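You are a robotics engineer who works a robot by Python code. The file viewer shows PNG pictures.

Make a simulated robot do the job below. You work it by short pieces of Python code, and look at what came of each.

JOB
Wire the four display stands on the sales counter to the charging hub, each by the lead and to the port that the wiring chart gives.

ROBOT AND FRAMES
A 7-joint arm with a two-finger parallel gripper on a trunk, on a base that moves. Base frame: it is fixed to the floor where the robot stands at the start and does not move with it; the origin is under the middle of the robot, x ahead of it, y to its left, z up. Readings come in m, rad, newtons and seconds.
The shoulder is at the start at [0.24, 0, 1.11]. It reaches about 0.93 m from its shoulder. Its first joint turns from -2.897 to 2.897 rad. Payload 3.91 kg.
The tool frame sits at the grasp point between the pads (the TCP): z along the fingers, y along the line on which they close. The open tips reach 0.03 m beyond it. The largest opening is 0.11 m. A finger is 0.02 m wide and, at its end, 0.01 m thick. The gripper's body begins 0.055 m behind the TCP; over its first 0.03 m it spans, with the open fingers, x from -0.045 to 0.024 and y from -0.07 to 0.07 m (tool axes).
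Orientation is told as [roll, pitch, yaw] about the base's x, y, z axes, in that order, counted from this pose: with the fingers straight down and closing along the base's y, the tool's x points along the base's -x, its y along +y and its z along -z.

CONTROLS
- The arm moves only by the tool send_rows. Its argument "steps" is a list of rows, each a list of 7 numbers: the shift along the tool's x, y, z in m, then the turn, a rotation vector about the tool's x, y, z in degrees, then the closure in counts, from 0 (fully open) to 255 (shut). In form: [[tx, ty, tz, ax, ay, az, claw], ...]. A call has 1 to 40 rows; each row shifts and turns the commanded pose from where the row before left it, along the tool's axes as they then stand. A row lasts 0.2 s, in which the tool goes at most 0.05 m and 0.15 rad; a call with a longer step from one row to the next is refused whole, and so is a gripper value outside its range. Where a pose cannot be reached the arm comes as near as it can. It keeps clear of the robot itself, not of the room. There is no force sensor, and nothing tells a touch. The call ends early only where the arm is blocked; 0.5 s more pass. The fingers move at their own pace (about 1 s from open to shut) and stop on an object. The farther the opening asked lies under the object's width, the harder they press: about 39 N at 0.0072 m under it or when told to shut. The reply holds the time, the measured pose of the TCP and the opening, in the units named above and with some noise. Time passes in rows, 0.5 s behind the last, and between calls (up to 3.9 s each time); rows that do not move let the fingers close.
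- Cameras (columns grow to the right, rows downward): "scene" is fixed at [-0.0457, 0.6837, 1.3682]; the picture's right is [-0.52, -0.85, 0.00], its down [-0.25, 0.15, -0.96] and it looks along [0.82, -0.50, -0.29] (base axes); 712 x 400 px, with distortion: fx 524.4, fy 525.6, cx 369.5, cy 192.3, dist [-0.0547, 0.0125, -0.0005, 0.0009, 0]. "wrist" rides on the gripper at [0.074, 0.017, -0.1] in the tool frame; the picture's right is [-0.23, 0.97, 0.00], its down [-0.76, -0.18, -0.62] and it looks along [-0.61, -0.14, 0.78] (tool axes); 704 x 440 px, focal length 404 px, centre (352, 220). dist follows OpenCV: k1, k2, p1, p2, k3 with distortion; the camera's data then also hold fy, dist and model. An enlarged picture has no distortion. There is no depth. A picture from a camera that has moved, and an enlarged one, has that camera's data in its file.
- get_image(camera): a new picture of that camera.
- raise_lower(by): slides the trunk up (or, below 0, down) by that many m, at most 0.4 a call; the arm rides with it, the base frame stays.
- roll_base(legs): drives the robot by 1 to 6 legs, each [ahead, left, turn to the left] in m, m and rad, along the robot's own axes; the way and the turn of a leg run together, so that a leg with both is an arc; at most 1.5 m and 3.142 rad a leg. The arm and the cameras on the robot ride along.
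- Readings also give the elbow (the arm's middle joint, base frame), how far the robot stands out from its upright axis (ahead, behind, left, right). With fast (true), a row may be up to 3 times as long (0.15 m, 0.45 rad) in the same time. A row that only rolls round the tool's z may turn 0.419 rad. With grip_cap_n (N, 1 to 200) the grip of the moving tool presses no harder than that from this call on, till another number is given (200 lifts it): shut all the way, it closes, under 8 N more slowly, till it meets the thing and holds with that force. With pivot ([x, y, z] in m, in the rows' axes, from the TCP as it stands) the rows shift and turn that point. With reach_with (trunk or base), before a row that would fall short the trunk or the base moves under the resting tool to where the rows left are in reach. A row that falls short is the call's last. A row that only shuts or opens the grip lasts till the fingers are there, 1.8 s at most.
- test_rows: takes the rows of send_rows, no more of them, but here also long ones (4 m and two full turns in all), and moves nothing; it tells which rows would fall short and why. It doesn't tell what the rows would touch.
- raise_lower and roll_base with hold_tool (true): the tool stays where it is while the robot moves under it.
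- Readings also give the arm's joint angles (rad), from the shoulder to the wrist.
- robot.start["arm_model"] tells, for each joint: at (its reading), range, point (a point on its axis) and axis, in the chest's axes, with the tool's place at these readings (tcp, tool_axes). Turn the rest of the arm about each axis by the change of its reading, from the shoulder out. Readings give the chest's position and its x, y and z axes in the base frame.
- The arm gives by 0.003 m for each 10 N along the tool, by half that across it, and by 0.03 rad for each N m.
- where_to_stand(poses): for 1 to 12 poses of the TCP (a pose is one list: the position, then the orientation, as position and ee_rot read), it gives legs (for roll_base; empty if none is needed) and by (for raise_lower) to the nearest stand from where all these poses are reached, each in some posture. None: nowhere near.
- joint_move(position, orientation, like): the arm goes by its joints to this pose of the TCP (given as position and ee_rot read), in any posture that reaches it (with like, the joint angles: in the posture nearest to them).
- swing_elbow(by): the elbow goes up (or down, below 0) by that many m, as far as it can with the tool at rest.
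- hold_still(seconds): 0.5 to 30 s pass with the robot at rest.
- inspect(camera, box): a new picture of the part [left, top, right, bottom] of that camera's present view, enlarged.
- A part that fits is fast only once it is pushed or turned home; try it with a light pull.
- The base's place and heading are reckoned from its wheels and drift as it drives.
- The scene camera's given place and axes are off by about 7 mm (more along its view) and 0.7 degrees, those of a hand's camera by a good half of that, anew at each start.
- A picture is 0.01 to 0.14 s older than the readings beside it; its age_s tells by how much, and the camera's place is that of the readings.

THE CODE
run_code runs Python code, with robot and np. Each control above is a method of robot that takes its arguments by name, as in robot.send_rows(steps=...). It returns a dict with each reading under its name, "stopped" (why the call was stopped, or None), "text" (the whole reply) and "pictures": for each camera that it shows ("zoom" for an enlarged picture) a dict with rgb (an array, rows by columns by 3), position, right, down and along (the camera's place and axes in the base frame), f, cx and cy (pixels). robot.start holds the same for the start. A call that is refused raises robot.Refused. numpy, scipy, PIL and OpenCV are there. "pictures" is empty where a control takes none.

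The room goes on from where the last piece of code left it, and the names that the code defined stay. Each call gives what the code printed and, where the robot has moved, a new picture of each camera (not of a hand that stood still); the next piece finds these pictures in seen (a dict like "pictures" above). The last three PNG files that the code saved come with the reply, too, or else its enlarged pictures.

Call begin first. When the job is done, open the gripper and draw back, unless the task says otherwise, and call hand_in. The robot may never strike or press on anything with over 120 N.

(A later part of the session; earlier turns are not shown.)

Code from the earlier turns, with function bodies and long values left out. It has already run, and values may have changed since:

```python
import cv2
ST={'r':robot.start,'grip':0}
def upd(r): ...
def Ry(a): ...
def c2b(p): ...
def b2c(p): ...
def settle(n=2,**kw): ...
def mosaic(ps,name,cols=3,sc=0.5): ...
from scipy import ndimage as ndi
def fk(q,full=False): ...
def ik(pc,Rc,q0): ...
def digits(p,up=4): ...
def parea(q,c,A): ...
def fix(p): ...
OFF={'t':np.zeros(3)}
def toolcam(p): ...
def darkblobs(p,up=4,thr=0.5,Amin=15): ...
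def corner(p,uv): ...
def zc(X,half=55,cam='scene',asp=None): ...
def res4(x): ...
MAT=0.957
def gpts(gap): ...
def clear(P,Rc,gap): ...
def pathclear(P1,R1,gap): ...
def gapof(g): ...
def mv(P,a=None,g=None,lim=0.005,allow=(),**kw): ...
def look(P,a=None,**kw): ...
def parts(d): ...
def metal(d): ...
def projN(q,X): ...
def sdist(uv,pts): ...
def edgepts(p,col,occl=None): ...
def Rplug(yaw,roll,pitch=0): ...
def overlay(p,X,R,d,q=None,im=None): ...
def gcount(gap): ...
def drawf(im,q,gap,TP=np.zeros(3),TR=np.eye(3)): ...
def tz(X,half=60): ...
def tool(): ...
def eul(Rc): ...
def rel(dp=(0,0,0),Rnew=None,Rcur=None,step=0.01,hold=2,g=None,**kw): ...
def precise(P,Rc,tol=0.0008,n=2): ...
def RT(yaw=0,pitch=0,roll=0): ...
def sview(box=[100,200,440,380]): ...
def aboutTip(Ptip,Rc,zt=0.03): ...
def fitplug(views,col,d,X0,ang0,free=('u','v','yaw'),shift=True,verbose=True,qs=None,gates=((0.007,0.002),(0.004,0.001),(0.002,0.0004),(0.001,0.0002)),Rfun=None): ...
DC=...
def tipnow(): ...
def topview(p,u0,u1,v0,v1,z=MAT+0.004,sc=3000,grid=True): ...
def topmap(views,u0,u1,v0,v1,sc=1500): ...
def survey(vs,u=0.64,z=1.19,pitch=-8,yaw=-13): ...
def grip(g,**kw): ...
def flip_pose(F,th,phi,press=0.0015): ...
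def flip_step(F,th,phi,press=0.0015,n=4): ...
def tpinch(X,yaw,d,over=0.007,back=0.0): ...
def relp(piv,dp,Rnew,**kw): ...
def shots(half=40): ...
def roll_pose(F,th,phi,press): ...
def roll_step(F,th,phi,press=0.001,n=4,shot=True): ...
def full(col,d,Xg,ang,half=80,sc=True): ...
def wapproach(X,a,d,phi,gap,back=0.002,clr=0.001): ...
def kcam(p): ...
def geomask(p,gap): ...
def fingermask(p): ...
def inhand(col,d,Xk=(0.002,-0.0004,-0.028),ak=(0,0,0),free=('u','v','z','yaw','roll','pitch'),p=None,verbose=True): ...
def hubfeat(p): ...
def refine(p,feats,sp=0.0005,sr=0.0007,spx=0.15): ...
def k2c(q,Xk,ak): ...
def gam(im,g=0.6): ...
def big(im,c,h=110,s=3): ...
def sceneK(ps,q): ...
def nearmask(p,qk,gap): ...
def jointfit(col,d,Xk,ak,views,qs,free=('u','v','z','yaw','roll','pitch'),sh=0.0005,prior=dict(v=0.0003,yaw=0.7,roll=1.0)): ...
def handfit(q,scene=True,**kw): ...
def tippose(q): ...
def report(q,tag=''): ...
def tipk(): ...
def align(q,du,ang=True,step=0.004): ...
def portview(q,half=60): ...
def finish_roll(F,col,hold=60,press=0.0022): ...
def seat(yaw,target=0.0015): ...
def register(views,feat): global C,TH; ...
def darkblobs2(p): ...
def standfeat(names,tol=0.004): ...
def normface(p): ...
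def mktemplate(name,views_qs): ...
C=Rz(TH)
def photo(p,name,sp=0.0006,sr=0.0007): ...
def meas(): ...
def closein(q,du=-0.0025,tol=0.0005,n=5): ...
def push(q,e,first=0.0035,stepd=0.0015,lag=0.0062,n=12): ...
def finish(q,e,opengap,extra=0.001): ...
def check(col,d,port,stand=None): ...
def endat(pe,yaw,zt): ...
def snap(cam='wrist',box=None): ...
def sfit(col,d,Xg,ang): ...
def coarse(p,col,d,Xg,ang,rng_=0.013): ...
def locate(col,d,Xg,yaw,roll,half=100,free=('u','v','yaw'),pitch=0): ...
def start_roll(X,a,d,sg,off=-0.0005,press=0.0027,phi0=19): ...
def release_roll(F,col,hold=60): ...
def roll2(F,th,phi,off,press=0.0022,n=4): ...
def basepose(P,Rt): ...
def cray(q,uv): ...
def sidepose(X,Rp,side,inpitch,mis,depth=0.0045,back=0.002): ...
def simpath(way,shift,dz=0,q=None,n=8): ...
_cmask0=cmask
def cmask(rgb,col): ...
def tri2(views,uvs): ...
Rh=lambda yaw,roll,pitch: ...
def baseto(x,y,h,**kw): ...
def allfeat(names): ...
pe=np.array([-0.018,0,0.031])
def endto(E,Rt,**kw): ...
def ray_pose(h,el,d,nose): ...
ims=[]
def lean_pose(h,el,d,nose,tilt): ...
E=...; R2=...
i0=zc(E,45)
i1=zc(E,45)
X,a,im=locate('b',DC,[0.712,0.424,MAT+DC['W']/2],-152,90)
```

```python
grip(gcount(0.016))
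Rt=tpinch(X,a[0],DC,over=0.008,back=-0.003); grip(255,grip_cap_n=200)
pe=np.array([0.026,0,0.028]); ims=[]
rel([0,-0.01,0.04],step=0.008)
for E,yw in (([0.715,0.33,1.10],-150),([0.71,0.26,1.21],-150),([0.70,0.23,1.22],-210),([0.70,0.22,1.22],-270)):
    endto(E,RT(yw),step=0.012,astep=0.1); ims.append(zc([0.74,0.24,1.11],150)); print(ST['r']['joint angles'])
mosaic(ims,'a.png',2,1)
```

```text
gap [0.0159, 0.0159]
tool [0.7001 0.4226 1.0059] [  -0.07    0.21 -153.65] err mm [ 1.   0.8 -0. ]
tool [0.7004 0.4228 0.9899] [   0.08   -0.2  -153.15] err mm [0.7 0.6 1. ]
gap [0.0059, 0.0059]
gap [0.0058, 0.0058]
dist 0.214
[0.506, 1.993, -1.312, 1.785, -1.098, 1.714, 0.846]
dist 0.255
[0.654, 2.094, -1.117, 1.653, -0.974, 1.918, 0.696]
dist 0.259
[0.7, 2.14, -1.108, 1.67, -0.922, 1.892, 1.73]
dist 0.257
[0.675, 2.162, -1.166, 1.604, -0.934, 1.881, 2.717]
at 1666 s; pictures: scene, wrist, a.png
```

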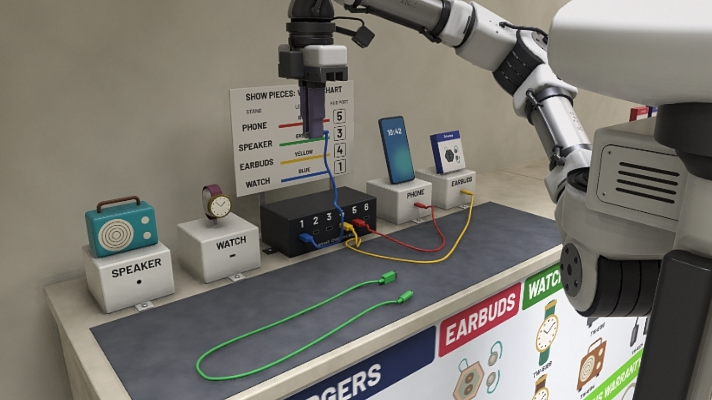

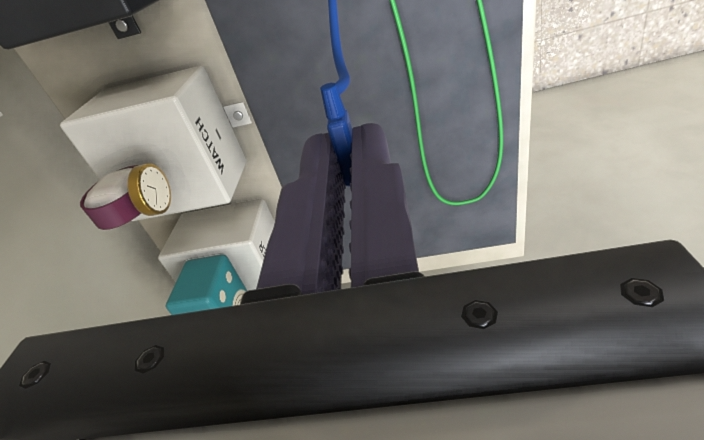

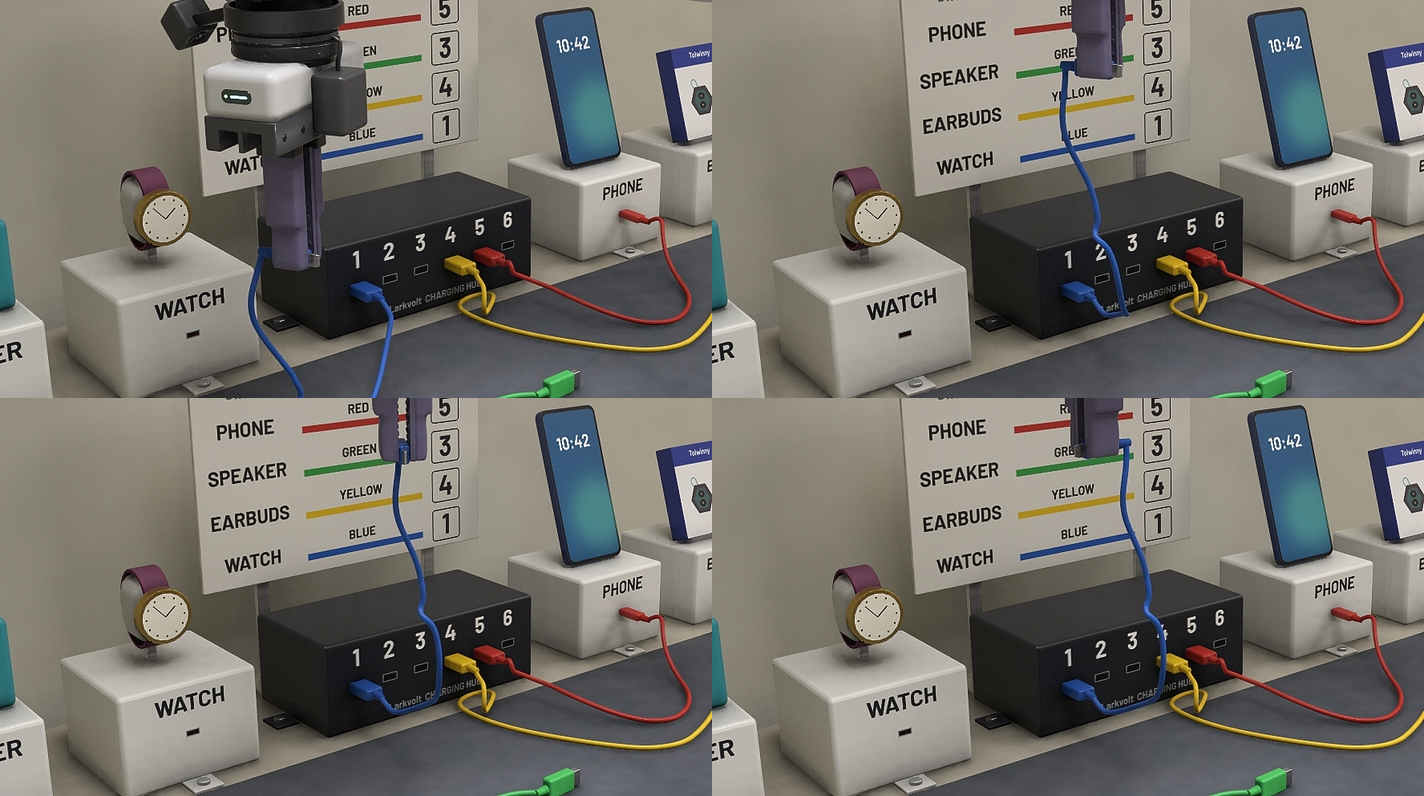

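```python
for droop in (10,60):
  Rq=Rplug(90,90,droop); Xq=np.array([0.533,0.21,0.958])+Rq[:,0]*0.023
  Pq,Rr_=sidepose(Xq,Rq,-1,0,5); print('z',np.round(Rr_[:,2],2),np.round(Rr_[:,0],2))
  for sh in ((-0.25,0.0),(-0.3,0.0),(-0.3,0.12),(-0.3,0.25),(-0.25,0.25),(-0.35,0.15)):
    qf=np.array([1.0,1.8,-1.5,1.3,1.8,-1.7,-1.0])
    way=[(np.array([0.52,0.25,1.08]),RT(150)),(np.array([0.52,0.25,1.08]),RT(150)),(np.array([0.52,0.25,1.06]),RT(100)),(Pq-Rr_[:,2]*0.05+[-0.02,0,0.01],Rr_),(Pq,Rr_)]
    w,m,Q,pts=simpath(way[:2],sh,q=qf,n=3); w,m,Q,pts=simpath(way[1:],sh,q=Q[-1],n=8)
    print(droop,sh,round(w,3),round(m,2),np.round(Q[0],2),np.round(Q[-1],2),pts[3])
```

```text
z [ 1.   -0.02 -0.09] [-0.   -0.98  0.17]
10 (-0.25, 0.0) 0.226 0.02 [ 0.62  1.9  -1.45  1.72  1.92 -1.64 -0.62] [ 0.38  2.05 -2.35  2.42  0.11 -1.76  0.74] [0.36 0.01 1.25]
10 (-0.3, 0.0) 0.0 0.08 [ 0.53  1.88 -1.48  1.53  1.88 -1.67 -0.73] [ 0.64  1.75 -2.09  2.29 -0.09 -1.62  0.34] [ 0.29 -0.08  1.16]
10 (-0.3, 0.12) 0.103 0.02 [ 0.8   1.86 -1.44  1.6   1.86 -1.68 -0.91] [ 1.2   1.41 -1.95  2.36 -0.34 -1.22 -0.05] [ 0.15 -0.09  1.04]
10 (-0.3, 0.25) 0.0 0.07 [ 1.01  1.83 -1.43  1.56  1.83 -1.71 -1.17] [ 1.7   0.92 -1.74  2.29 -0.04 -0.68 -0.81] [-0.01  0.08  0.88]
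10 (-0.25, 0.25) 0.251 0.02 [ 1.13  1.82 -1.37  1.75  1.86 -1.71 -1.09] [ 1.87  0.96 -1.86  2.42 -0.08 -0.67 -0.77] [-0.01  0.08  0.89]
10 (-0.35, 0.15) 0.0 0.13 [ 0.73  1.84 -1.48  1.39  1.82 -1.71 -1.07] [ 1.25  1.25 -1.81  2.21 -0.3  -1.01 -0.23] [ 0.08 -0.05  0.99]
z [ 1.   -0.08 -0.04] [-0.   -0.5   0.87]
60 (-0.25, 0.0) 0.071 0.02 [ 0.62  1.9  -1.45  1.72  1.92 -1.64 -0.62] [ 0.18  2.1  -2.55  2.38  0.22 -1.83  0.07] [0.36 0.07 1.26]
60 (-0.3, 0.0) 0.0 0.09 [ 0.53  1.88 -1.48  1.53  1.88 -1.67 -0.73] [ 0.4   1.96 -2.35  2.26  0.06 -1.72 -0.19] [ 0.32 -0.    1.22]
60 (-0.3, 0.12) 0.017 0.02 [ 0.8   1.86 -1.44  1.6   1.86 -1.68 -0.91] [ 0.94  1.79 -2.21  2.33 -0.32 -1.47 -0.44] [ 0.22 -0.04  1.17]
60 (-0.3, 0.25) 0.0 0.06 [ 1.01  1.83 -1.43  1.56  1.83 -1.71 -1.17] [ 1.57  1.31 -1.94  2.26 -0.48 -0.83 -0.95] [0.02 0.02 1.  ]
60 (-0.25, 0.25) 0.273 0.02 [ 1.13  1.82 -1.37  1.75  1.86 -1.71 -1.09] [ 1.73  1.28 -2.01  2.39 -0.52 -0.81 -1.  ] [0.02 0.02 0.99]
60 (-0.35, 0.15) 0.0 0.15 [ 0.73  1.84 -1.48  1.39  1.82 -1.71 -1.07] [ 1.05  1.66 -2.09  2.18 -0.36 -1.25 -0.56] [ 0.14 -0.04  1.12]
at 1666 s; pictures: none, as the robot has not moved
```

```python
endto([0.61,0.21,1.14],RT(-268),step=0.012)
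r=upd(robot.roll_base(legs=[[-0.25,0.15,0]],hold_tool=True)); print(r['stopped'],r['robot x, y, heading'],r['joint angles'])
endto([0.555,0.205,1.05],RT(-265),step=0.01); i0=zc([0.68,0.2,1.0],130)
endto([0.533,0.20,0.985],RT(-265),step=0.008)
endto([0.533,0.20,0.968],RT(-265),step=0.005); tool()
mosaic([i0,zc([0.68,0.2,0.98],130),zc([0.54,0.21,0.965],40),ST['w']['rgb']],'a.png',2,1)
```

```text
dist 0.254
None [-0.2378, 0.2292, 0.153] [0.71, 1.965, -1.367, 1.239, -1.25, 1.88, 2.143]
dist 0.268
dist 0.283
dist 0.284
at 1681 s; pictures: scene, wrist, a.png
```

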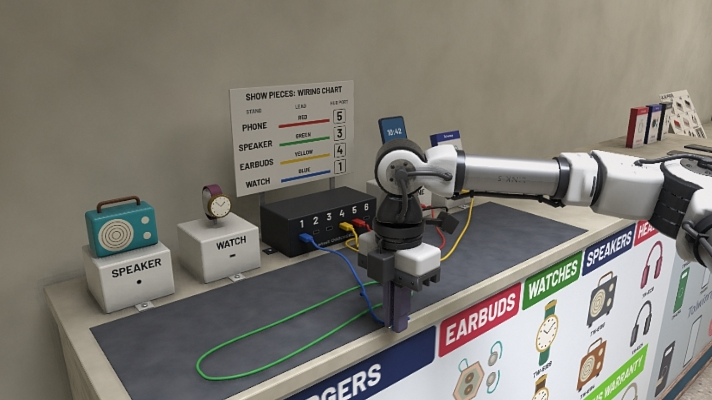

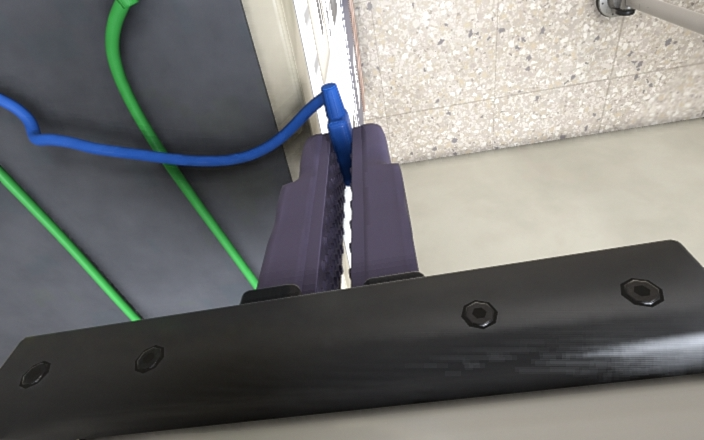

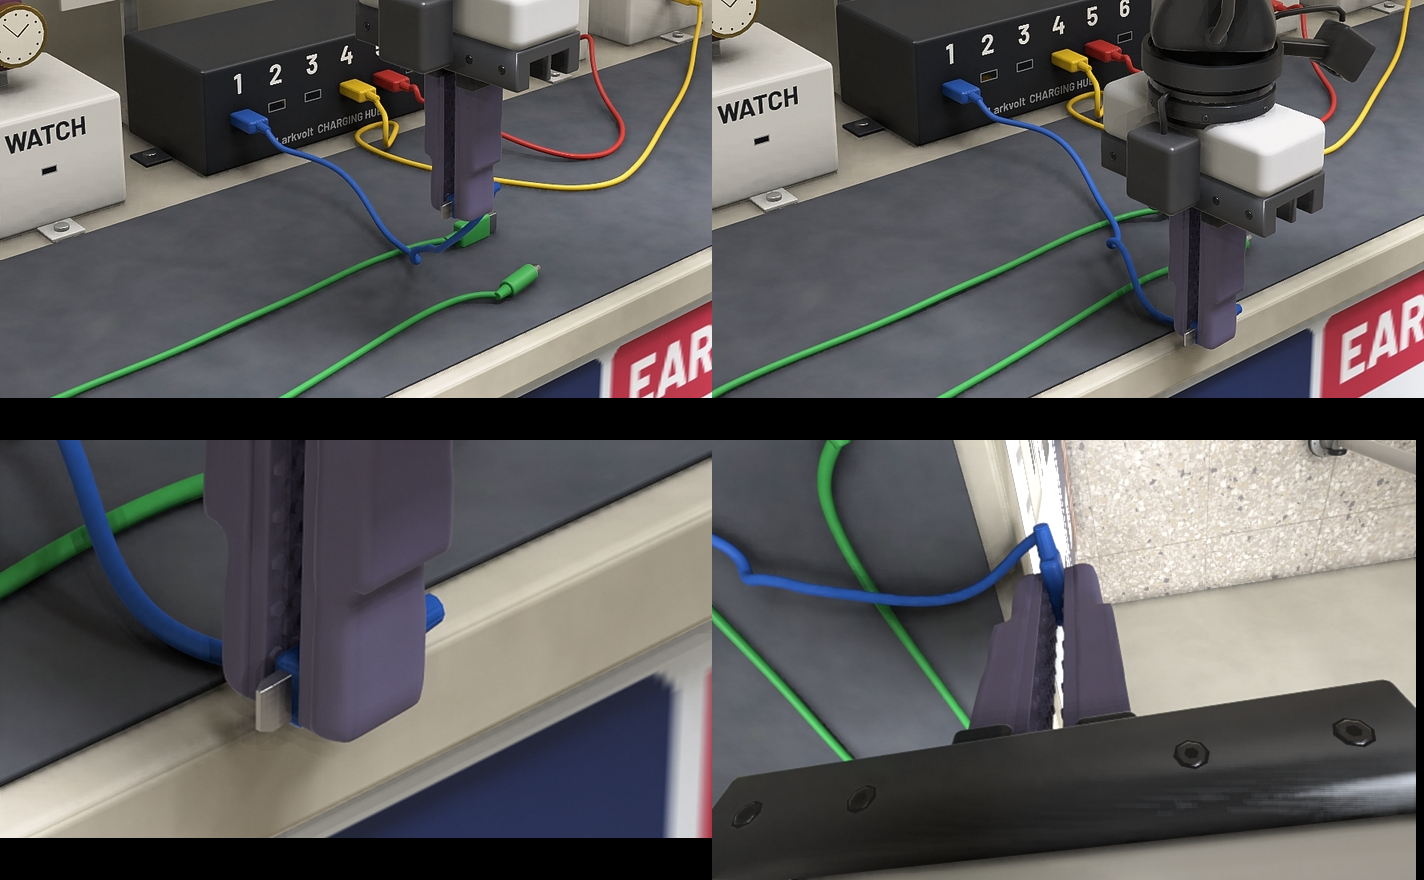

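```python
endto([0.528,0.215,0.966],RT(-252),step=0.004,astep=0.05); i0=ST['w']['rgb']
grip(gcount(0.012)); rel([-0.003,0,0.025],step=0.008); grip(gcount(0.05)); tool()
mosaic([zc([0.535,0.22,0.95],40),ST['w']['rgb']],'a.png',2,1)
```

```text
dist 0.291
gap [0.0117, 0.0117]
gap [0.0498, 0.0498]
at 1687 s; pictures: scene, wrist, a.png
```

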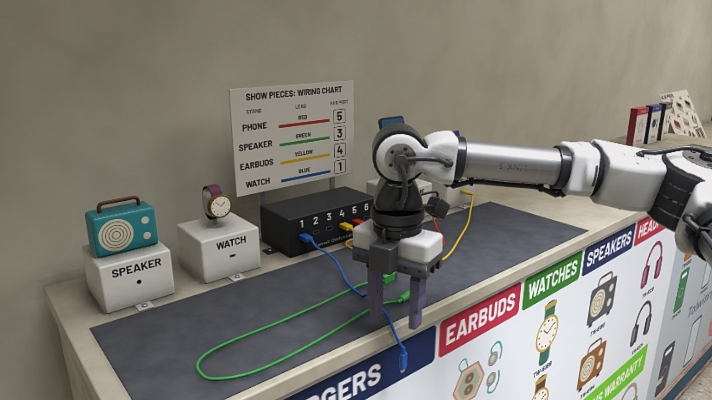

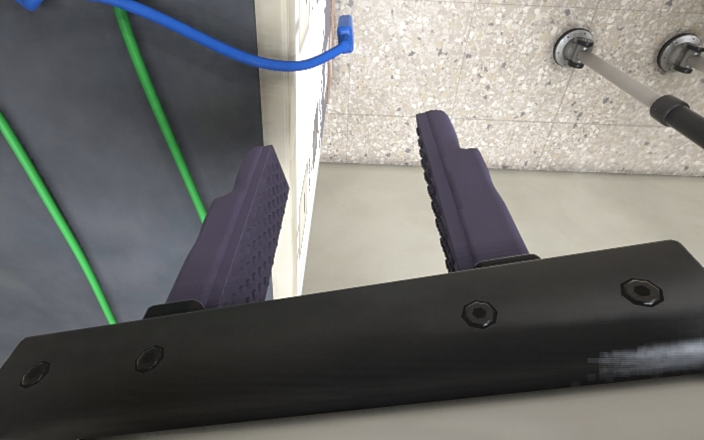

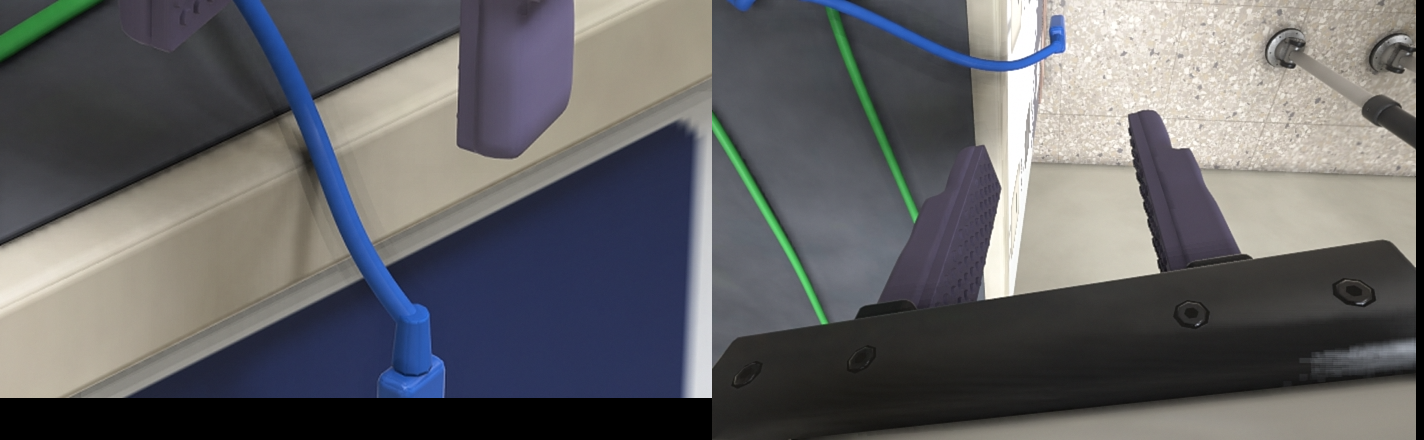

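```python
mv([0.50,0.24,1.08],(-200,0,0)); mv([0.50,0.24,1.10],(-150,0,0))
r=upd(robot.roll_base(legs=[[-0.12,0.0,0]])); print(r['stopped'],r['robot x, y, heading'],r['joint angles'])
def fkc(q):
    r=ST['r']; ca=np.array(r['chest axes']).T; ch=np.array(r['chest position']); p_,R_=fk(q)
    return b2c(ch+ca@p_)+OFF['t'],C.T@ca@R_
def ikc(P,Rt,q0):
    r=ST['r']; ca=np.array(r['chest axes']).T; ch=np.array(r['chest position'])
    return ik(ca.T@(c2b(np.array(P)-OFF['t'])-ch),ca.T@C@Rt,np.array(q0,float))
def jsweep(qa,qb):
    G=gpts(0.05)[0]; pts=[]
    for f in np.linspace(0,1,25):
        P_,R_=fkc(qa+(qb-qa)*f); pts.append(G@R_.T+P_)
    pts=np.vstack(pts); return np.round(pts.min(0),2),np.round(pts.max(0),2)
qn=np.array(ST['r']['joint angles']); print(fkc(qn)[0],tool()[0])
Rs=RT(180,-88,0); Xh=np.array([0.522,0.215,0.915]); Ps=aboutTip(Xh,Rs)
for q0 in ([1.05,1.66,-2.09,2.18,-0.36,-1.25,-0.9],[1.6,0.9,-1.6,2.1,0.3,-0.5,-1.5],[1.6,0.9,-1.6,2.1,-2.6,0.5,1.5]):
    for d in (0.0,0.06):
        qs_,e_=ikc(Ps-Rs[:,2]*d,Rs,q0); print(d,np.round(qs_,2),round(e_,3))
qa=qn.copy(); qa[5]=0.3; qa[0]+=0.5; qa[3]=2.0; qa[6]=1.2; print('A',np.round(qa,2),fkc(qa)[0],fkc(qa)[1][:,2],jsweep(qn,qa))
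qb=qa.copy(); qb[4]+=np.pi; qb[5]*=-1; qb[6]-=np.pi; print('B',np.round(qb,2),fkc(qb)[0],jsweep(qa,qb))
```

```text
None [-0.3571, 0.208, 0.159] [1.0, 1.85, -1.276, 1.813, -1.22, 1.778, 0.37]
[0.3753 0.2458 1.0999] [0.3752 0.2438 1.0994]
0.0 [ 1.04  1.69 -2.2   2.1  -0.48 -1.17 -0.94] 0.0
0.06 [ 1.12  1.71 -2.25  2.28 -0.54 -1.27 -0.96] 0.0
0.0 [ 1.39  0.89 -1.77  2.1  -0.43 -0.75 -1.88] 0.0
0.06 [ 1.58  0.89 -1.92  2.28 -0.46 -0.78 -1.91] 0.0
0.0 [-0.95  0.13  1.15  2.1  -2.84  0.66 -0.36] 0.003
0.06 [ 2.7   0.11 -2.55  2.27 -2.84  0.65 -0.18] 0.099
A [ 1.5   1.85 -1.28  2.   -1.22  0.3   1.2 ] [0.4622 0.1962 1.2497] [ 0.8344  0.5277 -0.1591] (array([0.21, 0.  , 1.07]), array([0.5 , 0.33, 1.38]))
B [ 1.5   1.85 -1.28  2.    1.92 -0.3  -1.94] [0.4622 0.1962 1.2498] (array([0.2 , 0.  , 1.18]), array([0.51, 0.25, 1.38]))
at 1693 s; pictures: scene, wrist
```

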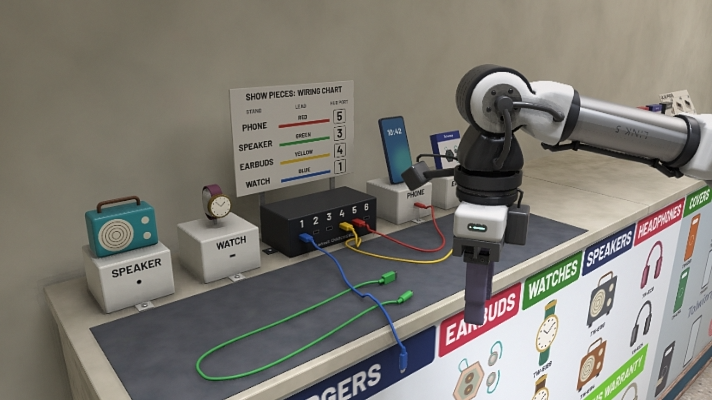

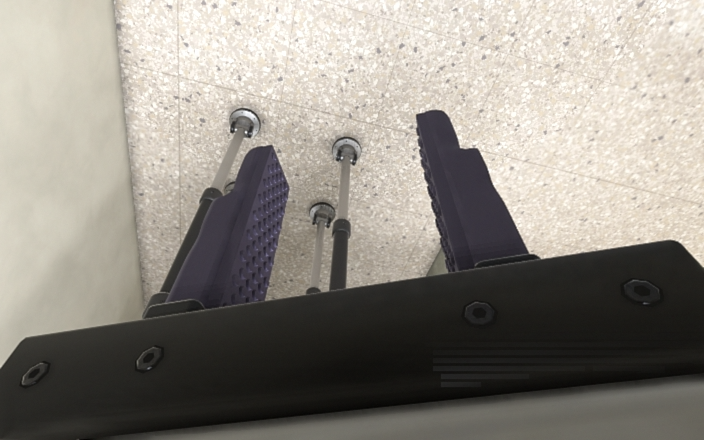

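```python
def jmove(q):
    P_,R_=fkc(q); bp=basepose(P_,R_); r=upd(robot.joint_move(position=[float(x) for x in bp[:3]],orientation=[float(x) for x in bp[3:]],like=[float(x) for x in q])); print(r['stopped'],r['joint angles']); return r
jmove(qa); jmove(qb)
qc,_=ikc(Ps-Rs[:,2]*0.09+[0,0,0.04],Rs,[1.12,1.5,-2.1,2.28,-0.5,-1.1,-1.1]); print(np.round(qc,2),jsweep(np.array(ST['r']['joint angles']),qc))
way=[(Ps-Rs[:,2]*0.09+[0,0,0.04],Rs),(Ps,Rs),(Ps+[-0.01,0,0.07],Rs),(aboutTip(np.array([0.55,0.22,1.01]),RT(175,-45)),RT(175,-45)),(np.array([0.58,0.24,1.04]),RT(165))]
w,m,Q,pts=simpath(way,(0,0),q=qc); print(w,m,np.round(Q,2))
w,m,Q2,pts=simpath([way[-1],(np.array([0.66,0.32,1.04]),RT(90)),(np.array([0.835,0.319,1.02]),RT(0))],(0.35,-0.1),q=Q[-1]); print(w,m,np.round(Q2,2))
```

```text
None [1.501, 1.848, -1.274, 2.002, -1.215, 0.298, 1.194]
None [1.477, 1.773, -1.23, 2.007, 1.784, -0.377, -1.85]
[ 1.3   1.63 -2.1   2.42 -0.49 -1.2  -1.17] (array([0.14, 0.  , 0.91]), array([0.5 , 0.29, 1.36]))
3.2955328325494354e-05 0.02000477969827541 [[ 1.14  1.54 -2.09  2.11 -0.51 -1.09 -1.11]
 [ 1.19  1.68 -1.97  2.23 -0.34 -1.08 -1.16]
 [ 1.    2.14 -1.82  1.92  1.23 -0.79 -1.81]
 [ 0.5   1.91 -1.81  0.93  1.98 -1.59 -2.48]]
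0.00010264794625443872 0.02000000000036639 [[ 0.72  2.14 -1.54  2.02  2.11 -1.35 -0.32]
 [ 0.39  2.11 -1.94  1.39  2.18 -1.36  0.83]]
at 1700 s; pictures: scene, wrist
```

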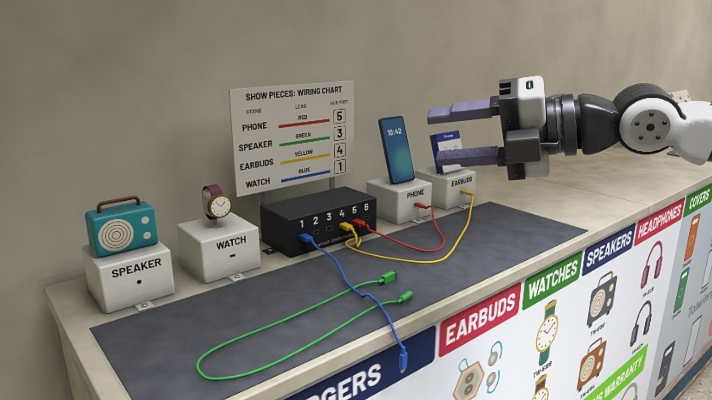

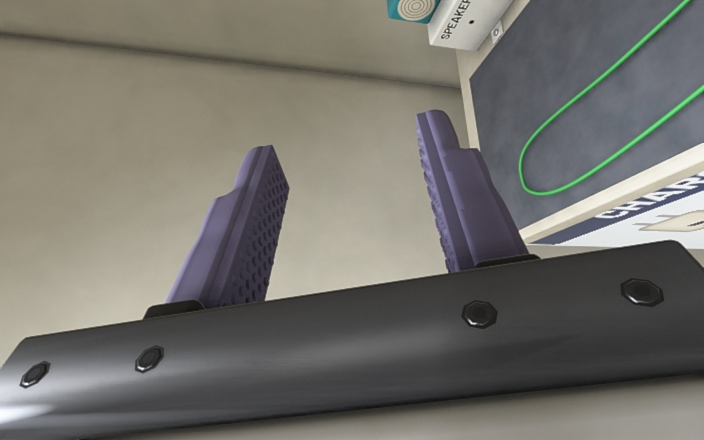

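```python
mv(Ps-Rs[:,2]*0.07+[0,0,0.16],Rs); print(ST['r']['joint angles'])
V=[]
look(Ps-Rs[:,2]*0.06,Rs); print(ST['r']['joint angles'],ST['r']['elbow']); V.append(zc(Xh,110,'wrist'))
for yw in (200,160):
    R2=RT(yw,-88,0)
    try: look(aboutTip(Xh,R2)-R2[:,2]*0.05,R2); V.append(zc(Xh,110,'wrist')); print(ST['r']['joint angles'])
    except RuntimeError as e_: print(e_)
mosaic(V,'a.png',2,1)
```

```text
[1.403, 1.552, -1.653, 2.47, -0.058, -1.066, -1.548]
[1.403, 1.26, -2.019, 2.281, -0.564, -0.977, -1.454] [0.0168, -0.0607, 0.9867]
[1.541, 1.29, -1.957, 2.133, -0.768, -0.358, -1.216]
[1.119, 1.1, -1.915, 2.203, -0.538, -1.515, -1.602]
at 1709 s; pictures: scene, wrist, a.png
```

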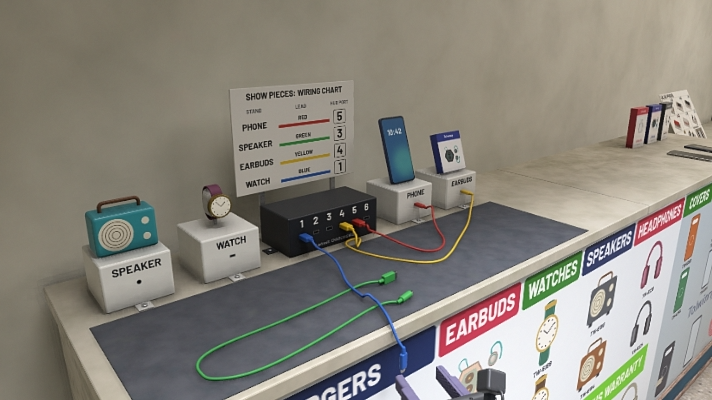

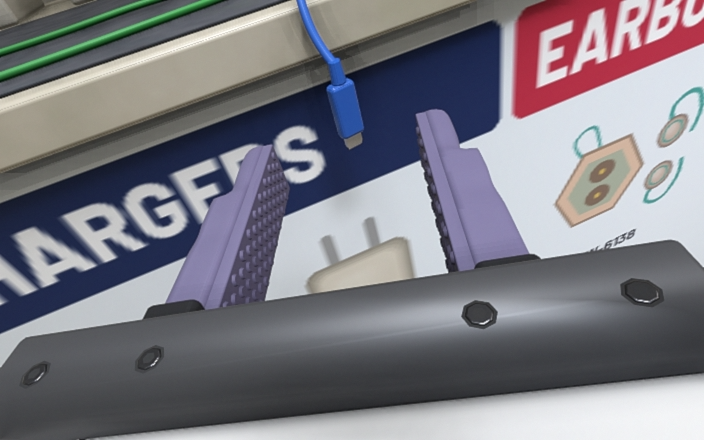

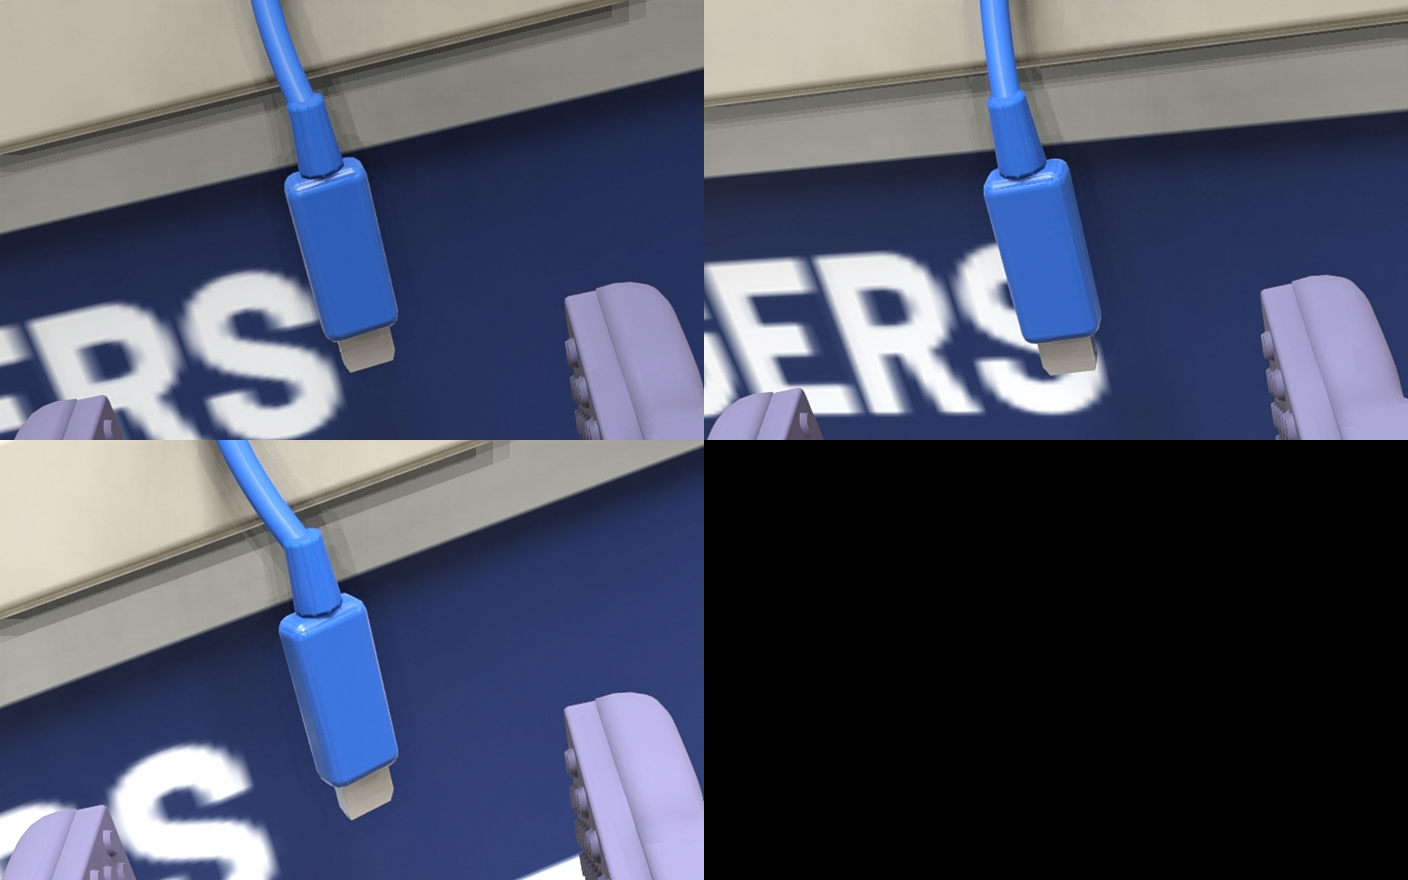

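```python
_cmask1=cmask
def cmask(rgb,col):
    if col!='B': return _cmask1(rgb,col)
    f=cv2.GaussianBlur(rgb,(0,0),0.8).astype(float)
    m=_cmask0(rgb,'b')&(f[...,2]-f[...,0]>85)
    return ndi.binary_opening(ndi.binary_closing(m,iterations=2),iterations=2)
for p in V: p['occ']=np.zeros(p['rgb'].shape[:2],bool)
X0=tri2(V,[(341,250),(338,252),(338,250)]); print(X0)
X,a,_=fitplug(V,'B',DC,X0,[180,0,0],free=('u','v','z','yaw','roll','pitch'),Rfun=Rh,gates=((0.003,0.001),(0.002,0.0004),(0.001,0.0002)))
Rp=Rh(*a); ims=[overlay(p,X,Rp,DC) for p in V]
Rg=np.c_[-Rp[:,0],Rp[:,1],-Rp[:,2]]@Ry(-8); tip=X-Rp[:,0]*0.002+Rg[:,2]*0.0055; Pg=aboutTip(tip,Rg)
print(Rg[:,2]@Rp[:,0],{k:round(float(v),4) for k,v in clear(Pg,Rg,0.02).items() if k[1] in('mat','cab')})
grip(gcount(0.02))
mv(Pg-Rg[:,2]*0.02,Rg); settle(); precise(Pg-Rg[:,2]*0.02,Rg,n=1); print(ST['r']['joint angles'])
mosaic(ims+[tz([0.005,0,0.04],90)],'a.png',2,1)
```

```text
[0.5216 0.2181 0.9113]
B X [0.5285 0.2184 0.9083] yaw/roll/pitch [188.8   0.1  -0. ] {} rms mm 0.189 [248, 260, 253] [ 2.7 -1.3 -2.1  0.9]
0.13917310096006538 {('cam', 'mat'): 0.1097, ('back', 'mat'): 0.1255, ('finger', 'mat'): 0.0117, ('body', 'mat'): 0.0834, ('cam', 'cab'): 0.1246, ('back', 'cab'): 0.1382, ('finger', 'cab'): 0.0168, ('body', 'cab'): 0.0917}
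gap [0.0194, 0.0194]
tool [0.4856 0.2118 0.9157] [   0.25   82.01 -170.97] err mm [-0.7 -0.1  0.8]
[1.326, 1.36, -1.927, 2.126, -0.367, -0.714, -1.457]
at 1713 s; pictures: scene, wrist, a.png
```

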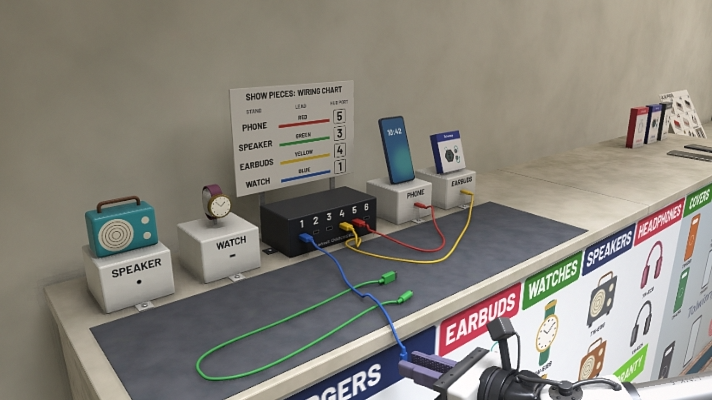

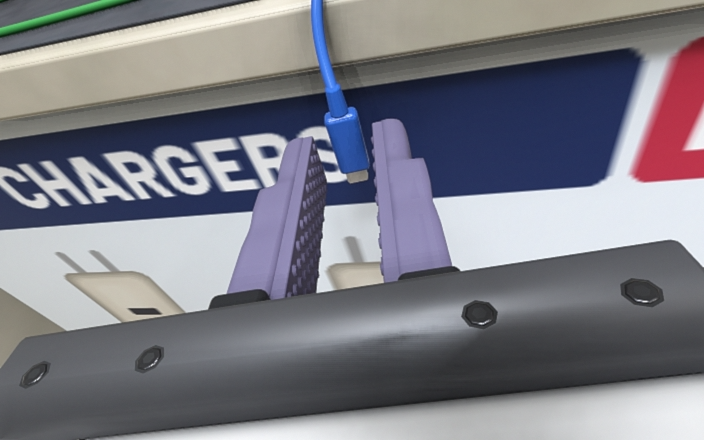

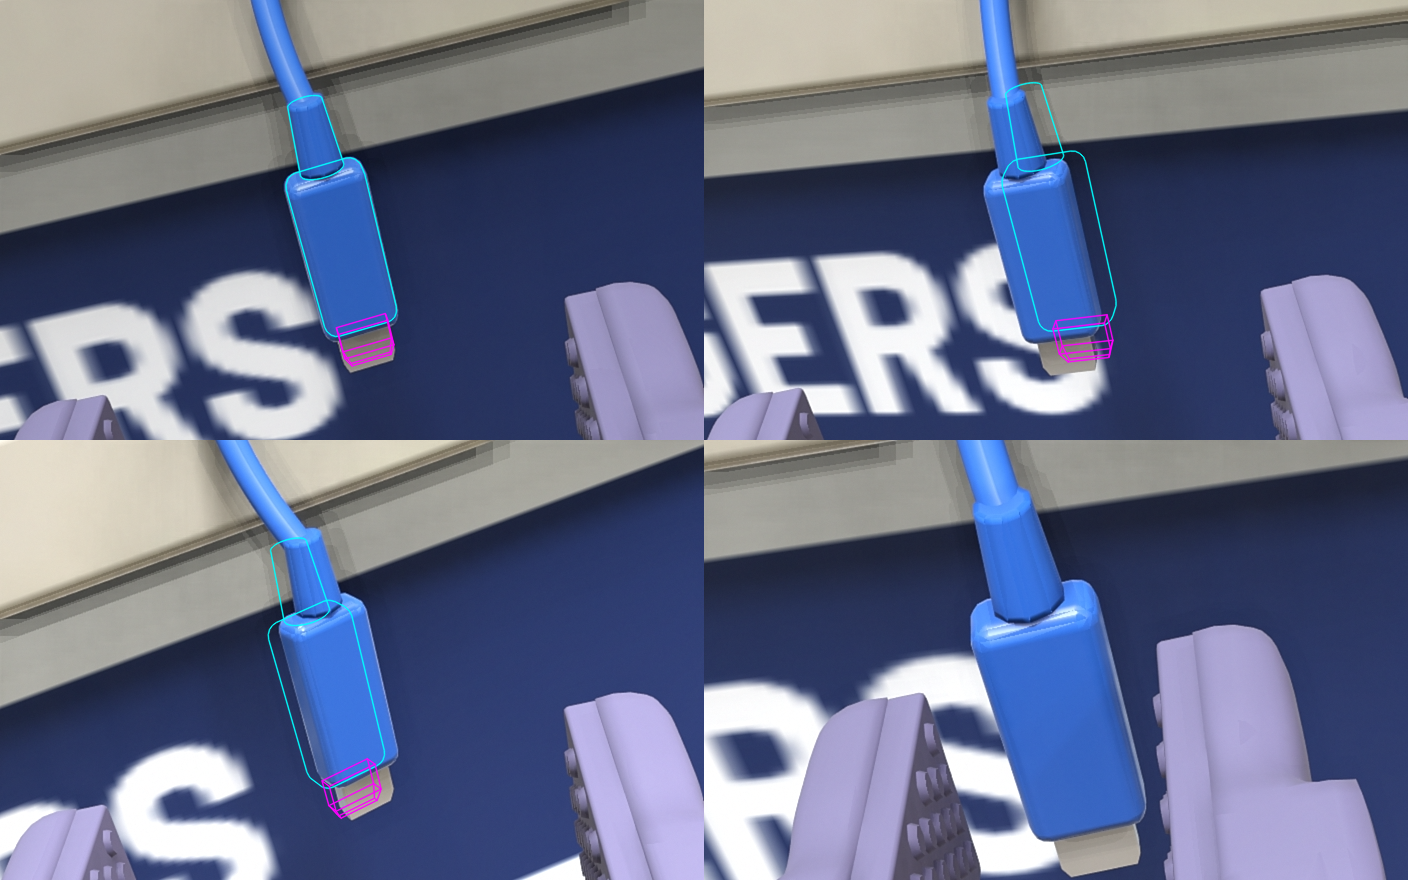

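```python
print(V[0]['rgb'][250,340],V[0]['rgb'][250,500],V[0]['rgb'][150,600],V[2]['rgb'][250,600])
def cmask(rgb,col):
    if col!='B': return _cmask1(rgb,col)
    f=cv2.GaussianBlur(rgb,(0,0),0.8).astype(float)
    m=(f[...,2]>135)&(f[...,2]-f[...,0]>35)&(f[...,1]>f[...,0]+8)
    return ndi.binary_opening(ndi.binary_closing(m,iterations=2),iterations=2)
tool(); p4=tz([0.005,0,0.045],90); p4['occ']=geomask(p4,0.02); VV=[p4]+V
X,a,_=fitplug(VV,'B',DC,X0,[188,0,0],free=('u','v','z','yaw','roll','pitch'),Rfun=Rh,shift=False,gates=((0.003,0.001),(0.002,0.0004),(0.0015,0.0003)))
Rp=Rh(*a); ps=zc(X,30); mosaic([overlay(p,X,Rp,DC) for p in VV+[ps]],'a.png',2,1)
```

```text
[ 47  93 183] [36 48 88] [33 44 81] [ 48  65 117]
B X [0.5216 0.218  0.9114] yaw/roll/pitch [191.7  -0.3   1.6] {} rms mm 0.333 [387, 254, 271, 259] []
at 1713 s; pictures: a.png
```

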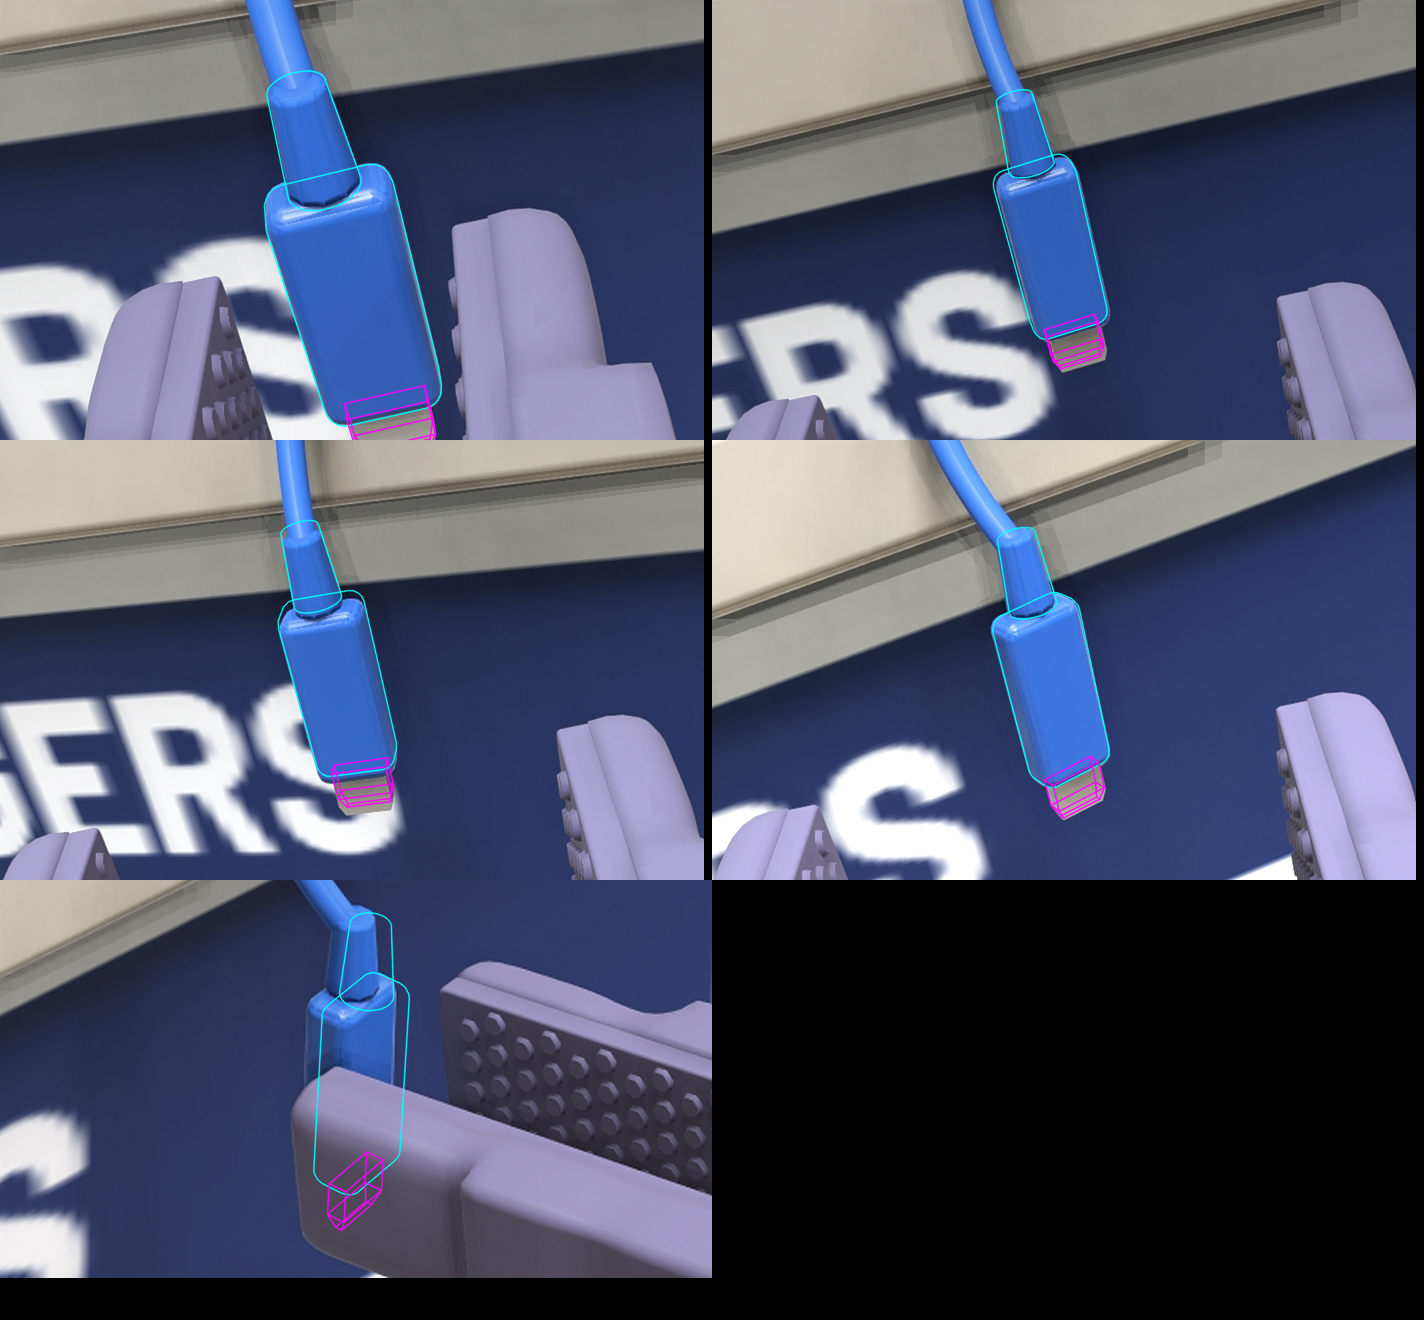

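```python
Rp=Rh(190.5,0,0.8)
Rg=np.c_[-Rp[:,0],Rp[:,1],-Rp[:,2]]@Ry(-8); tip=X-Rp[:,0]*0.002+Rg[:,2]*0.0055; Pg=aboutTip(tip,Rg)
TP,TR=tool(); rel(Pg-Rg[:,2]*0.009-TP,Rg,step=0.004); precise(Pg-Rg[:,2]*0.009,Rg,n=1); rel(Rg[:,2]*0.009,step=0.003); precise(Pg,Rg,n=2)
i0=tz([0.005,0,0.03],80); i1=zc(X,30)
grip(255,grip_cap_n=5); grip(255,grip_cap_n=200); tool()
mosaic([i0,i1,tz([0.005,0,0.03],80),zc(X,30)],'a.png',2,1)
```

```text
tool [0.489  0.2111 0.9166] [   0.45   82.67 -169.27] err mm [-0.   0.8  1. ]
tool [0.4982 0.2149 0.9163] [   1.12   82.76 -168.56] err mm [-0.5 -1.4  0.2]
gap [0.0117, 0.0117]
gap [0.0106, 0.0106]
at 1721 s; pictures: scene, wrist, a.png
```

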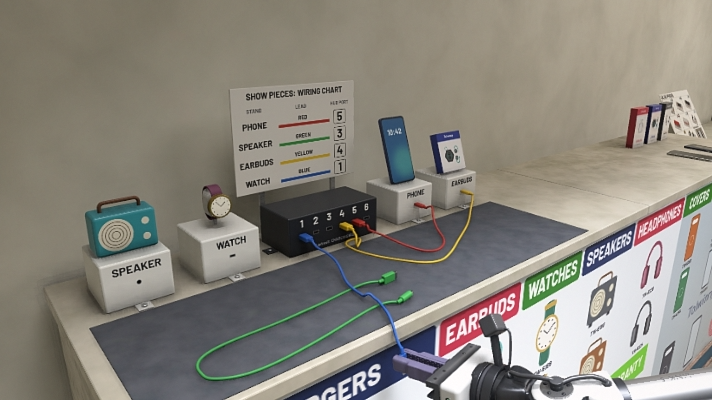

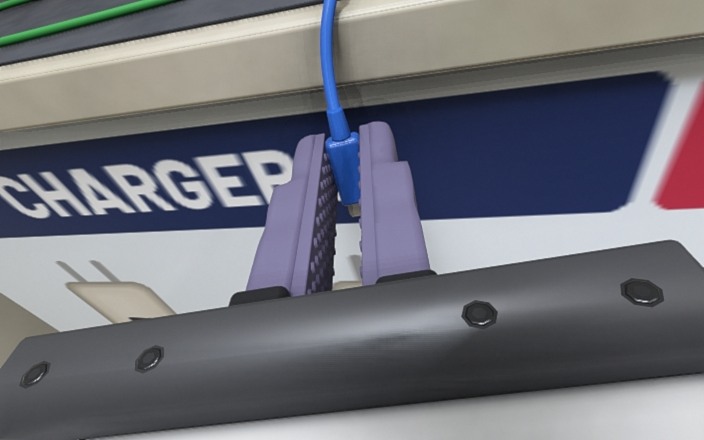

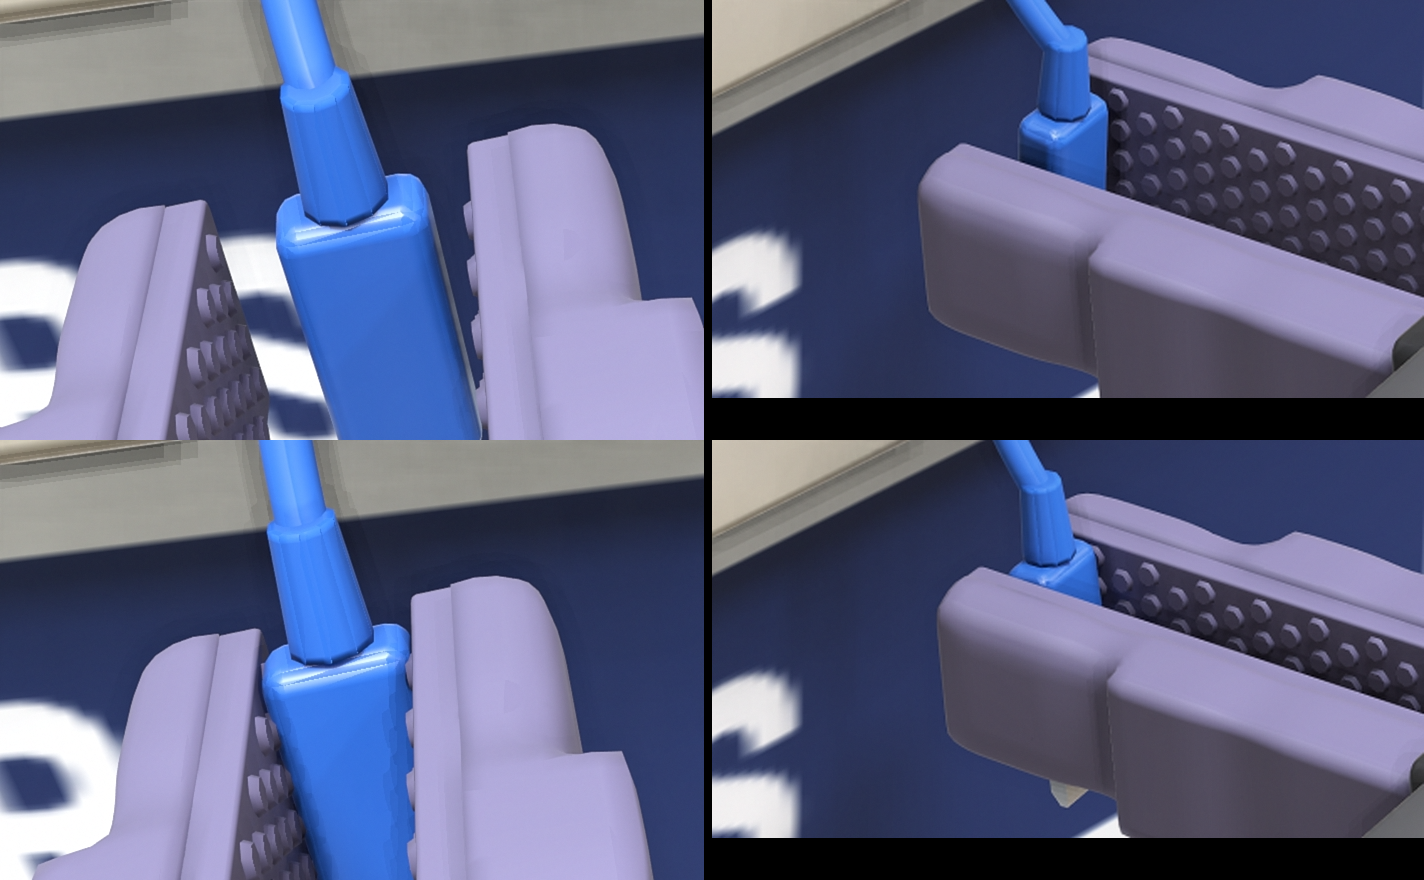

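```python
TP,TR=tool(); mv(TP+[-0.003,0,0.06],TR,step=0.012); print(ST['r']['joint angles'])
for tip_,an in (([0.535,0.22,1.0],(172,-70,0)),([0.55,0.225,1.01],(165,-45,0)),([0.57,0.235,1.015],(155,-20,0)),([0.585,0.25,1.015],(145,0,0))):
    R2=RT(*an); mv(aboutTip(np.array(tip_),R2),R2,step=0.012,astep=0.07); print(ST['r']['joint angles'])
mosaic([zc([0.68,0.22,1.0],130)],'a.png',1,1)
```

```text
[1.306, 1.494, -1.836, 2.155, -0.227, -0.696, -1.449]
[1.1, 1.712, -1.733, 2.166, 0.316, -1.145, -1.489]
[0.949, 1.854, -1.6, 1.901, 1.051, -1.227, -1.758]
[0.724, 1.838, -1.553, 1.417, 1.518, -1.485, -1.997]
[0.466, 1.782, -1.529, 0.871, 1.705, -1.731, -2.105]
at 1730 s; pictures: scene, wrist, a.png
```

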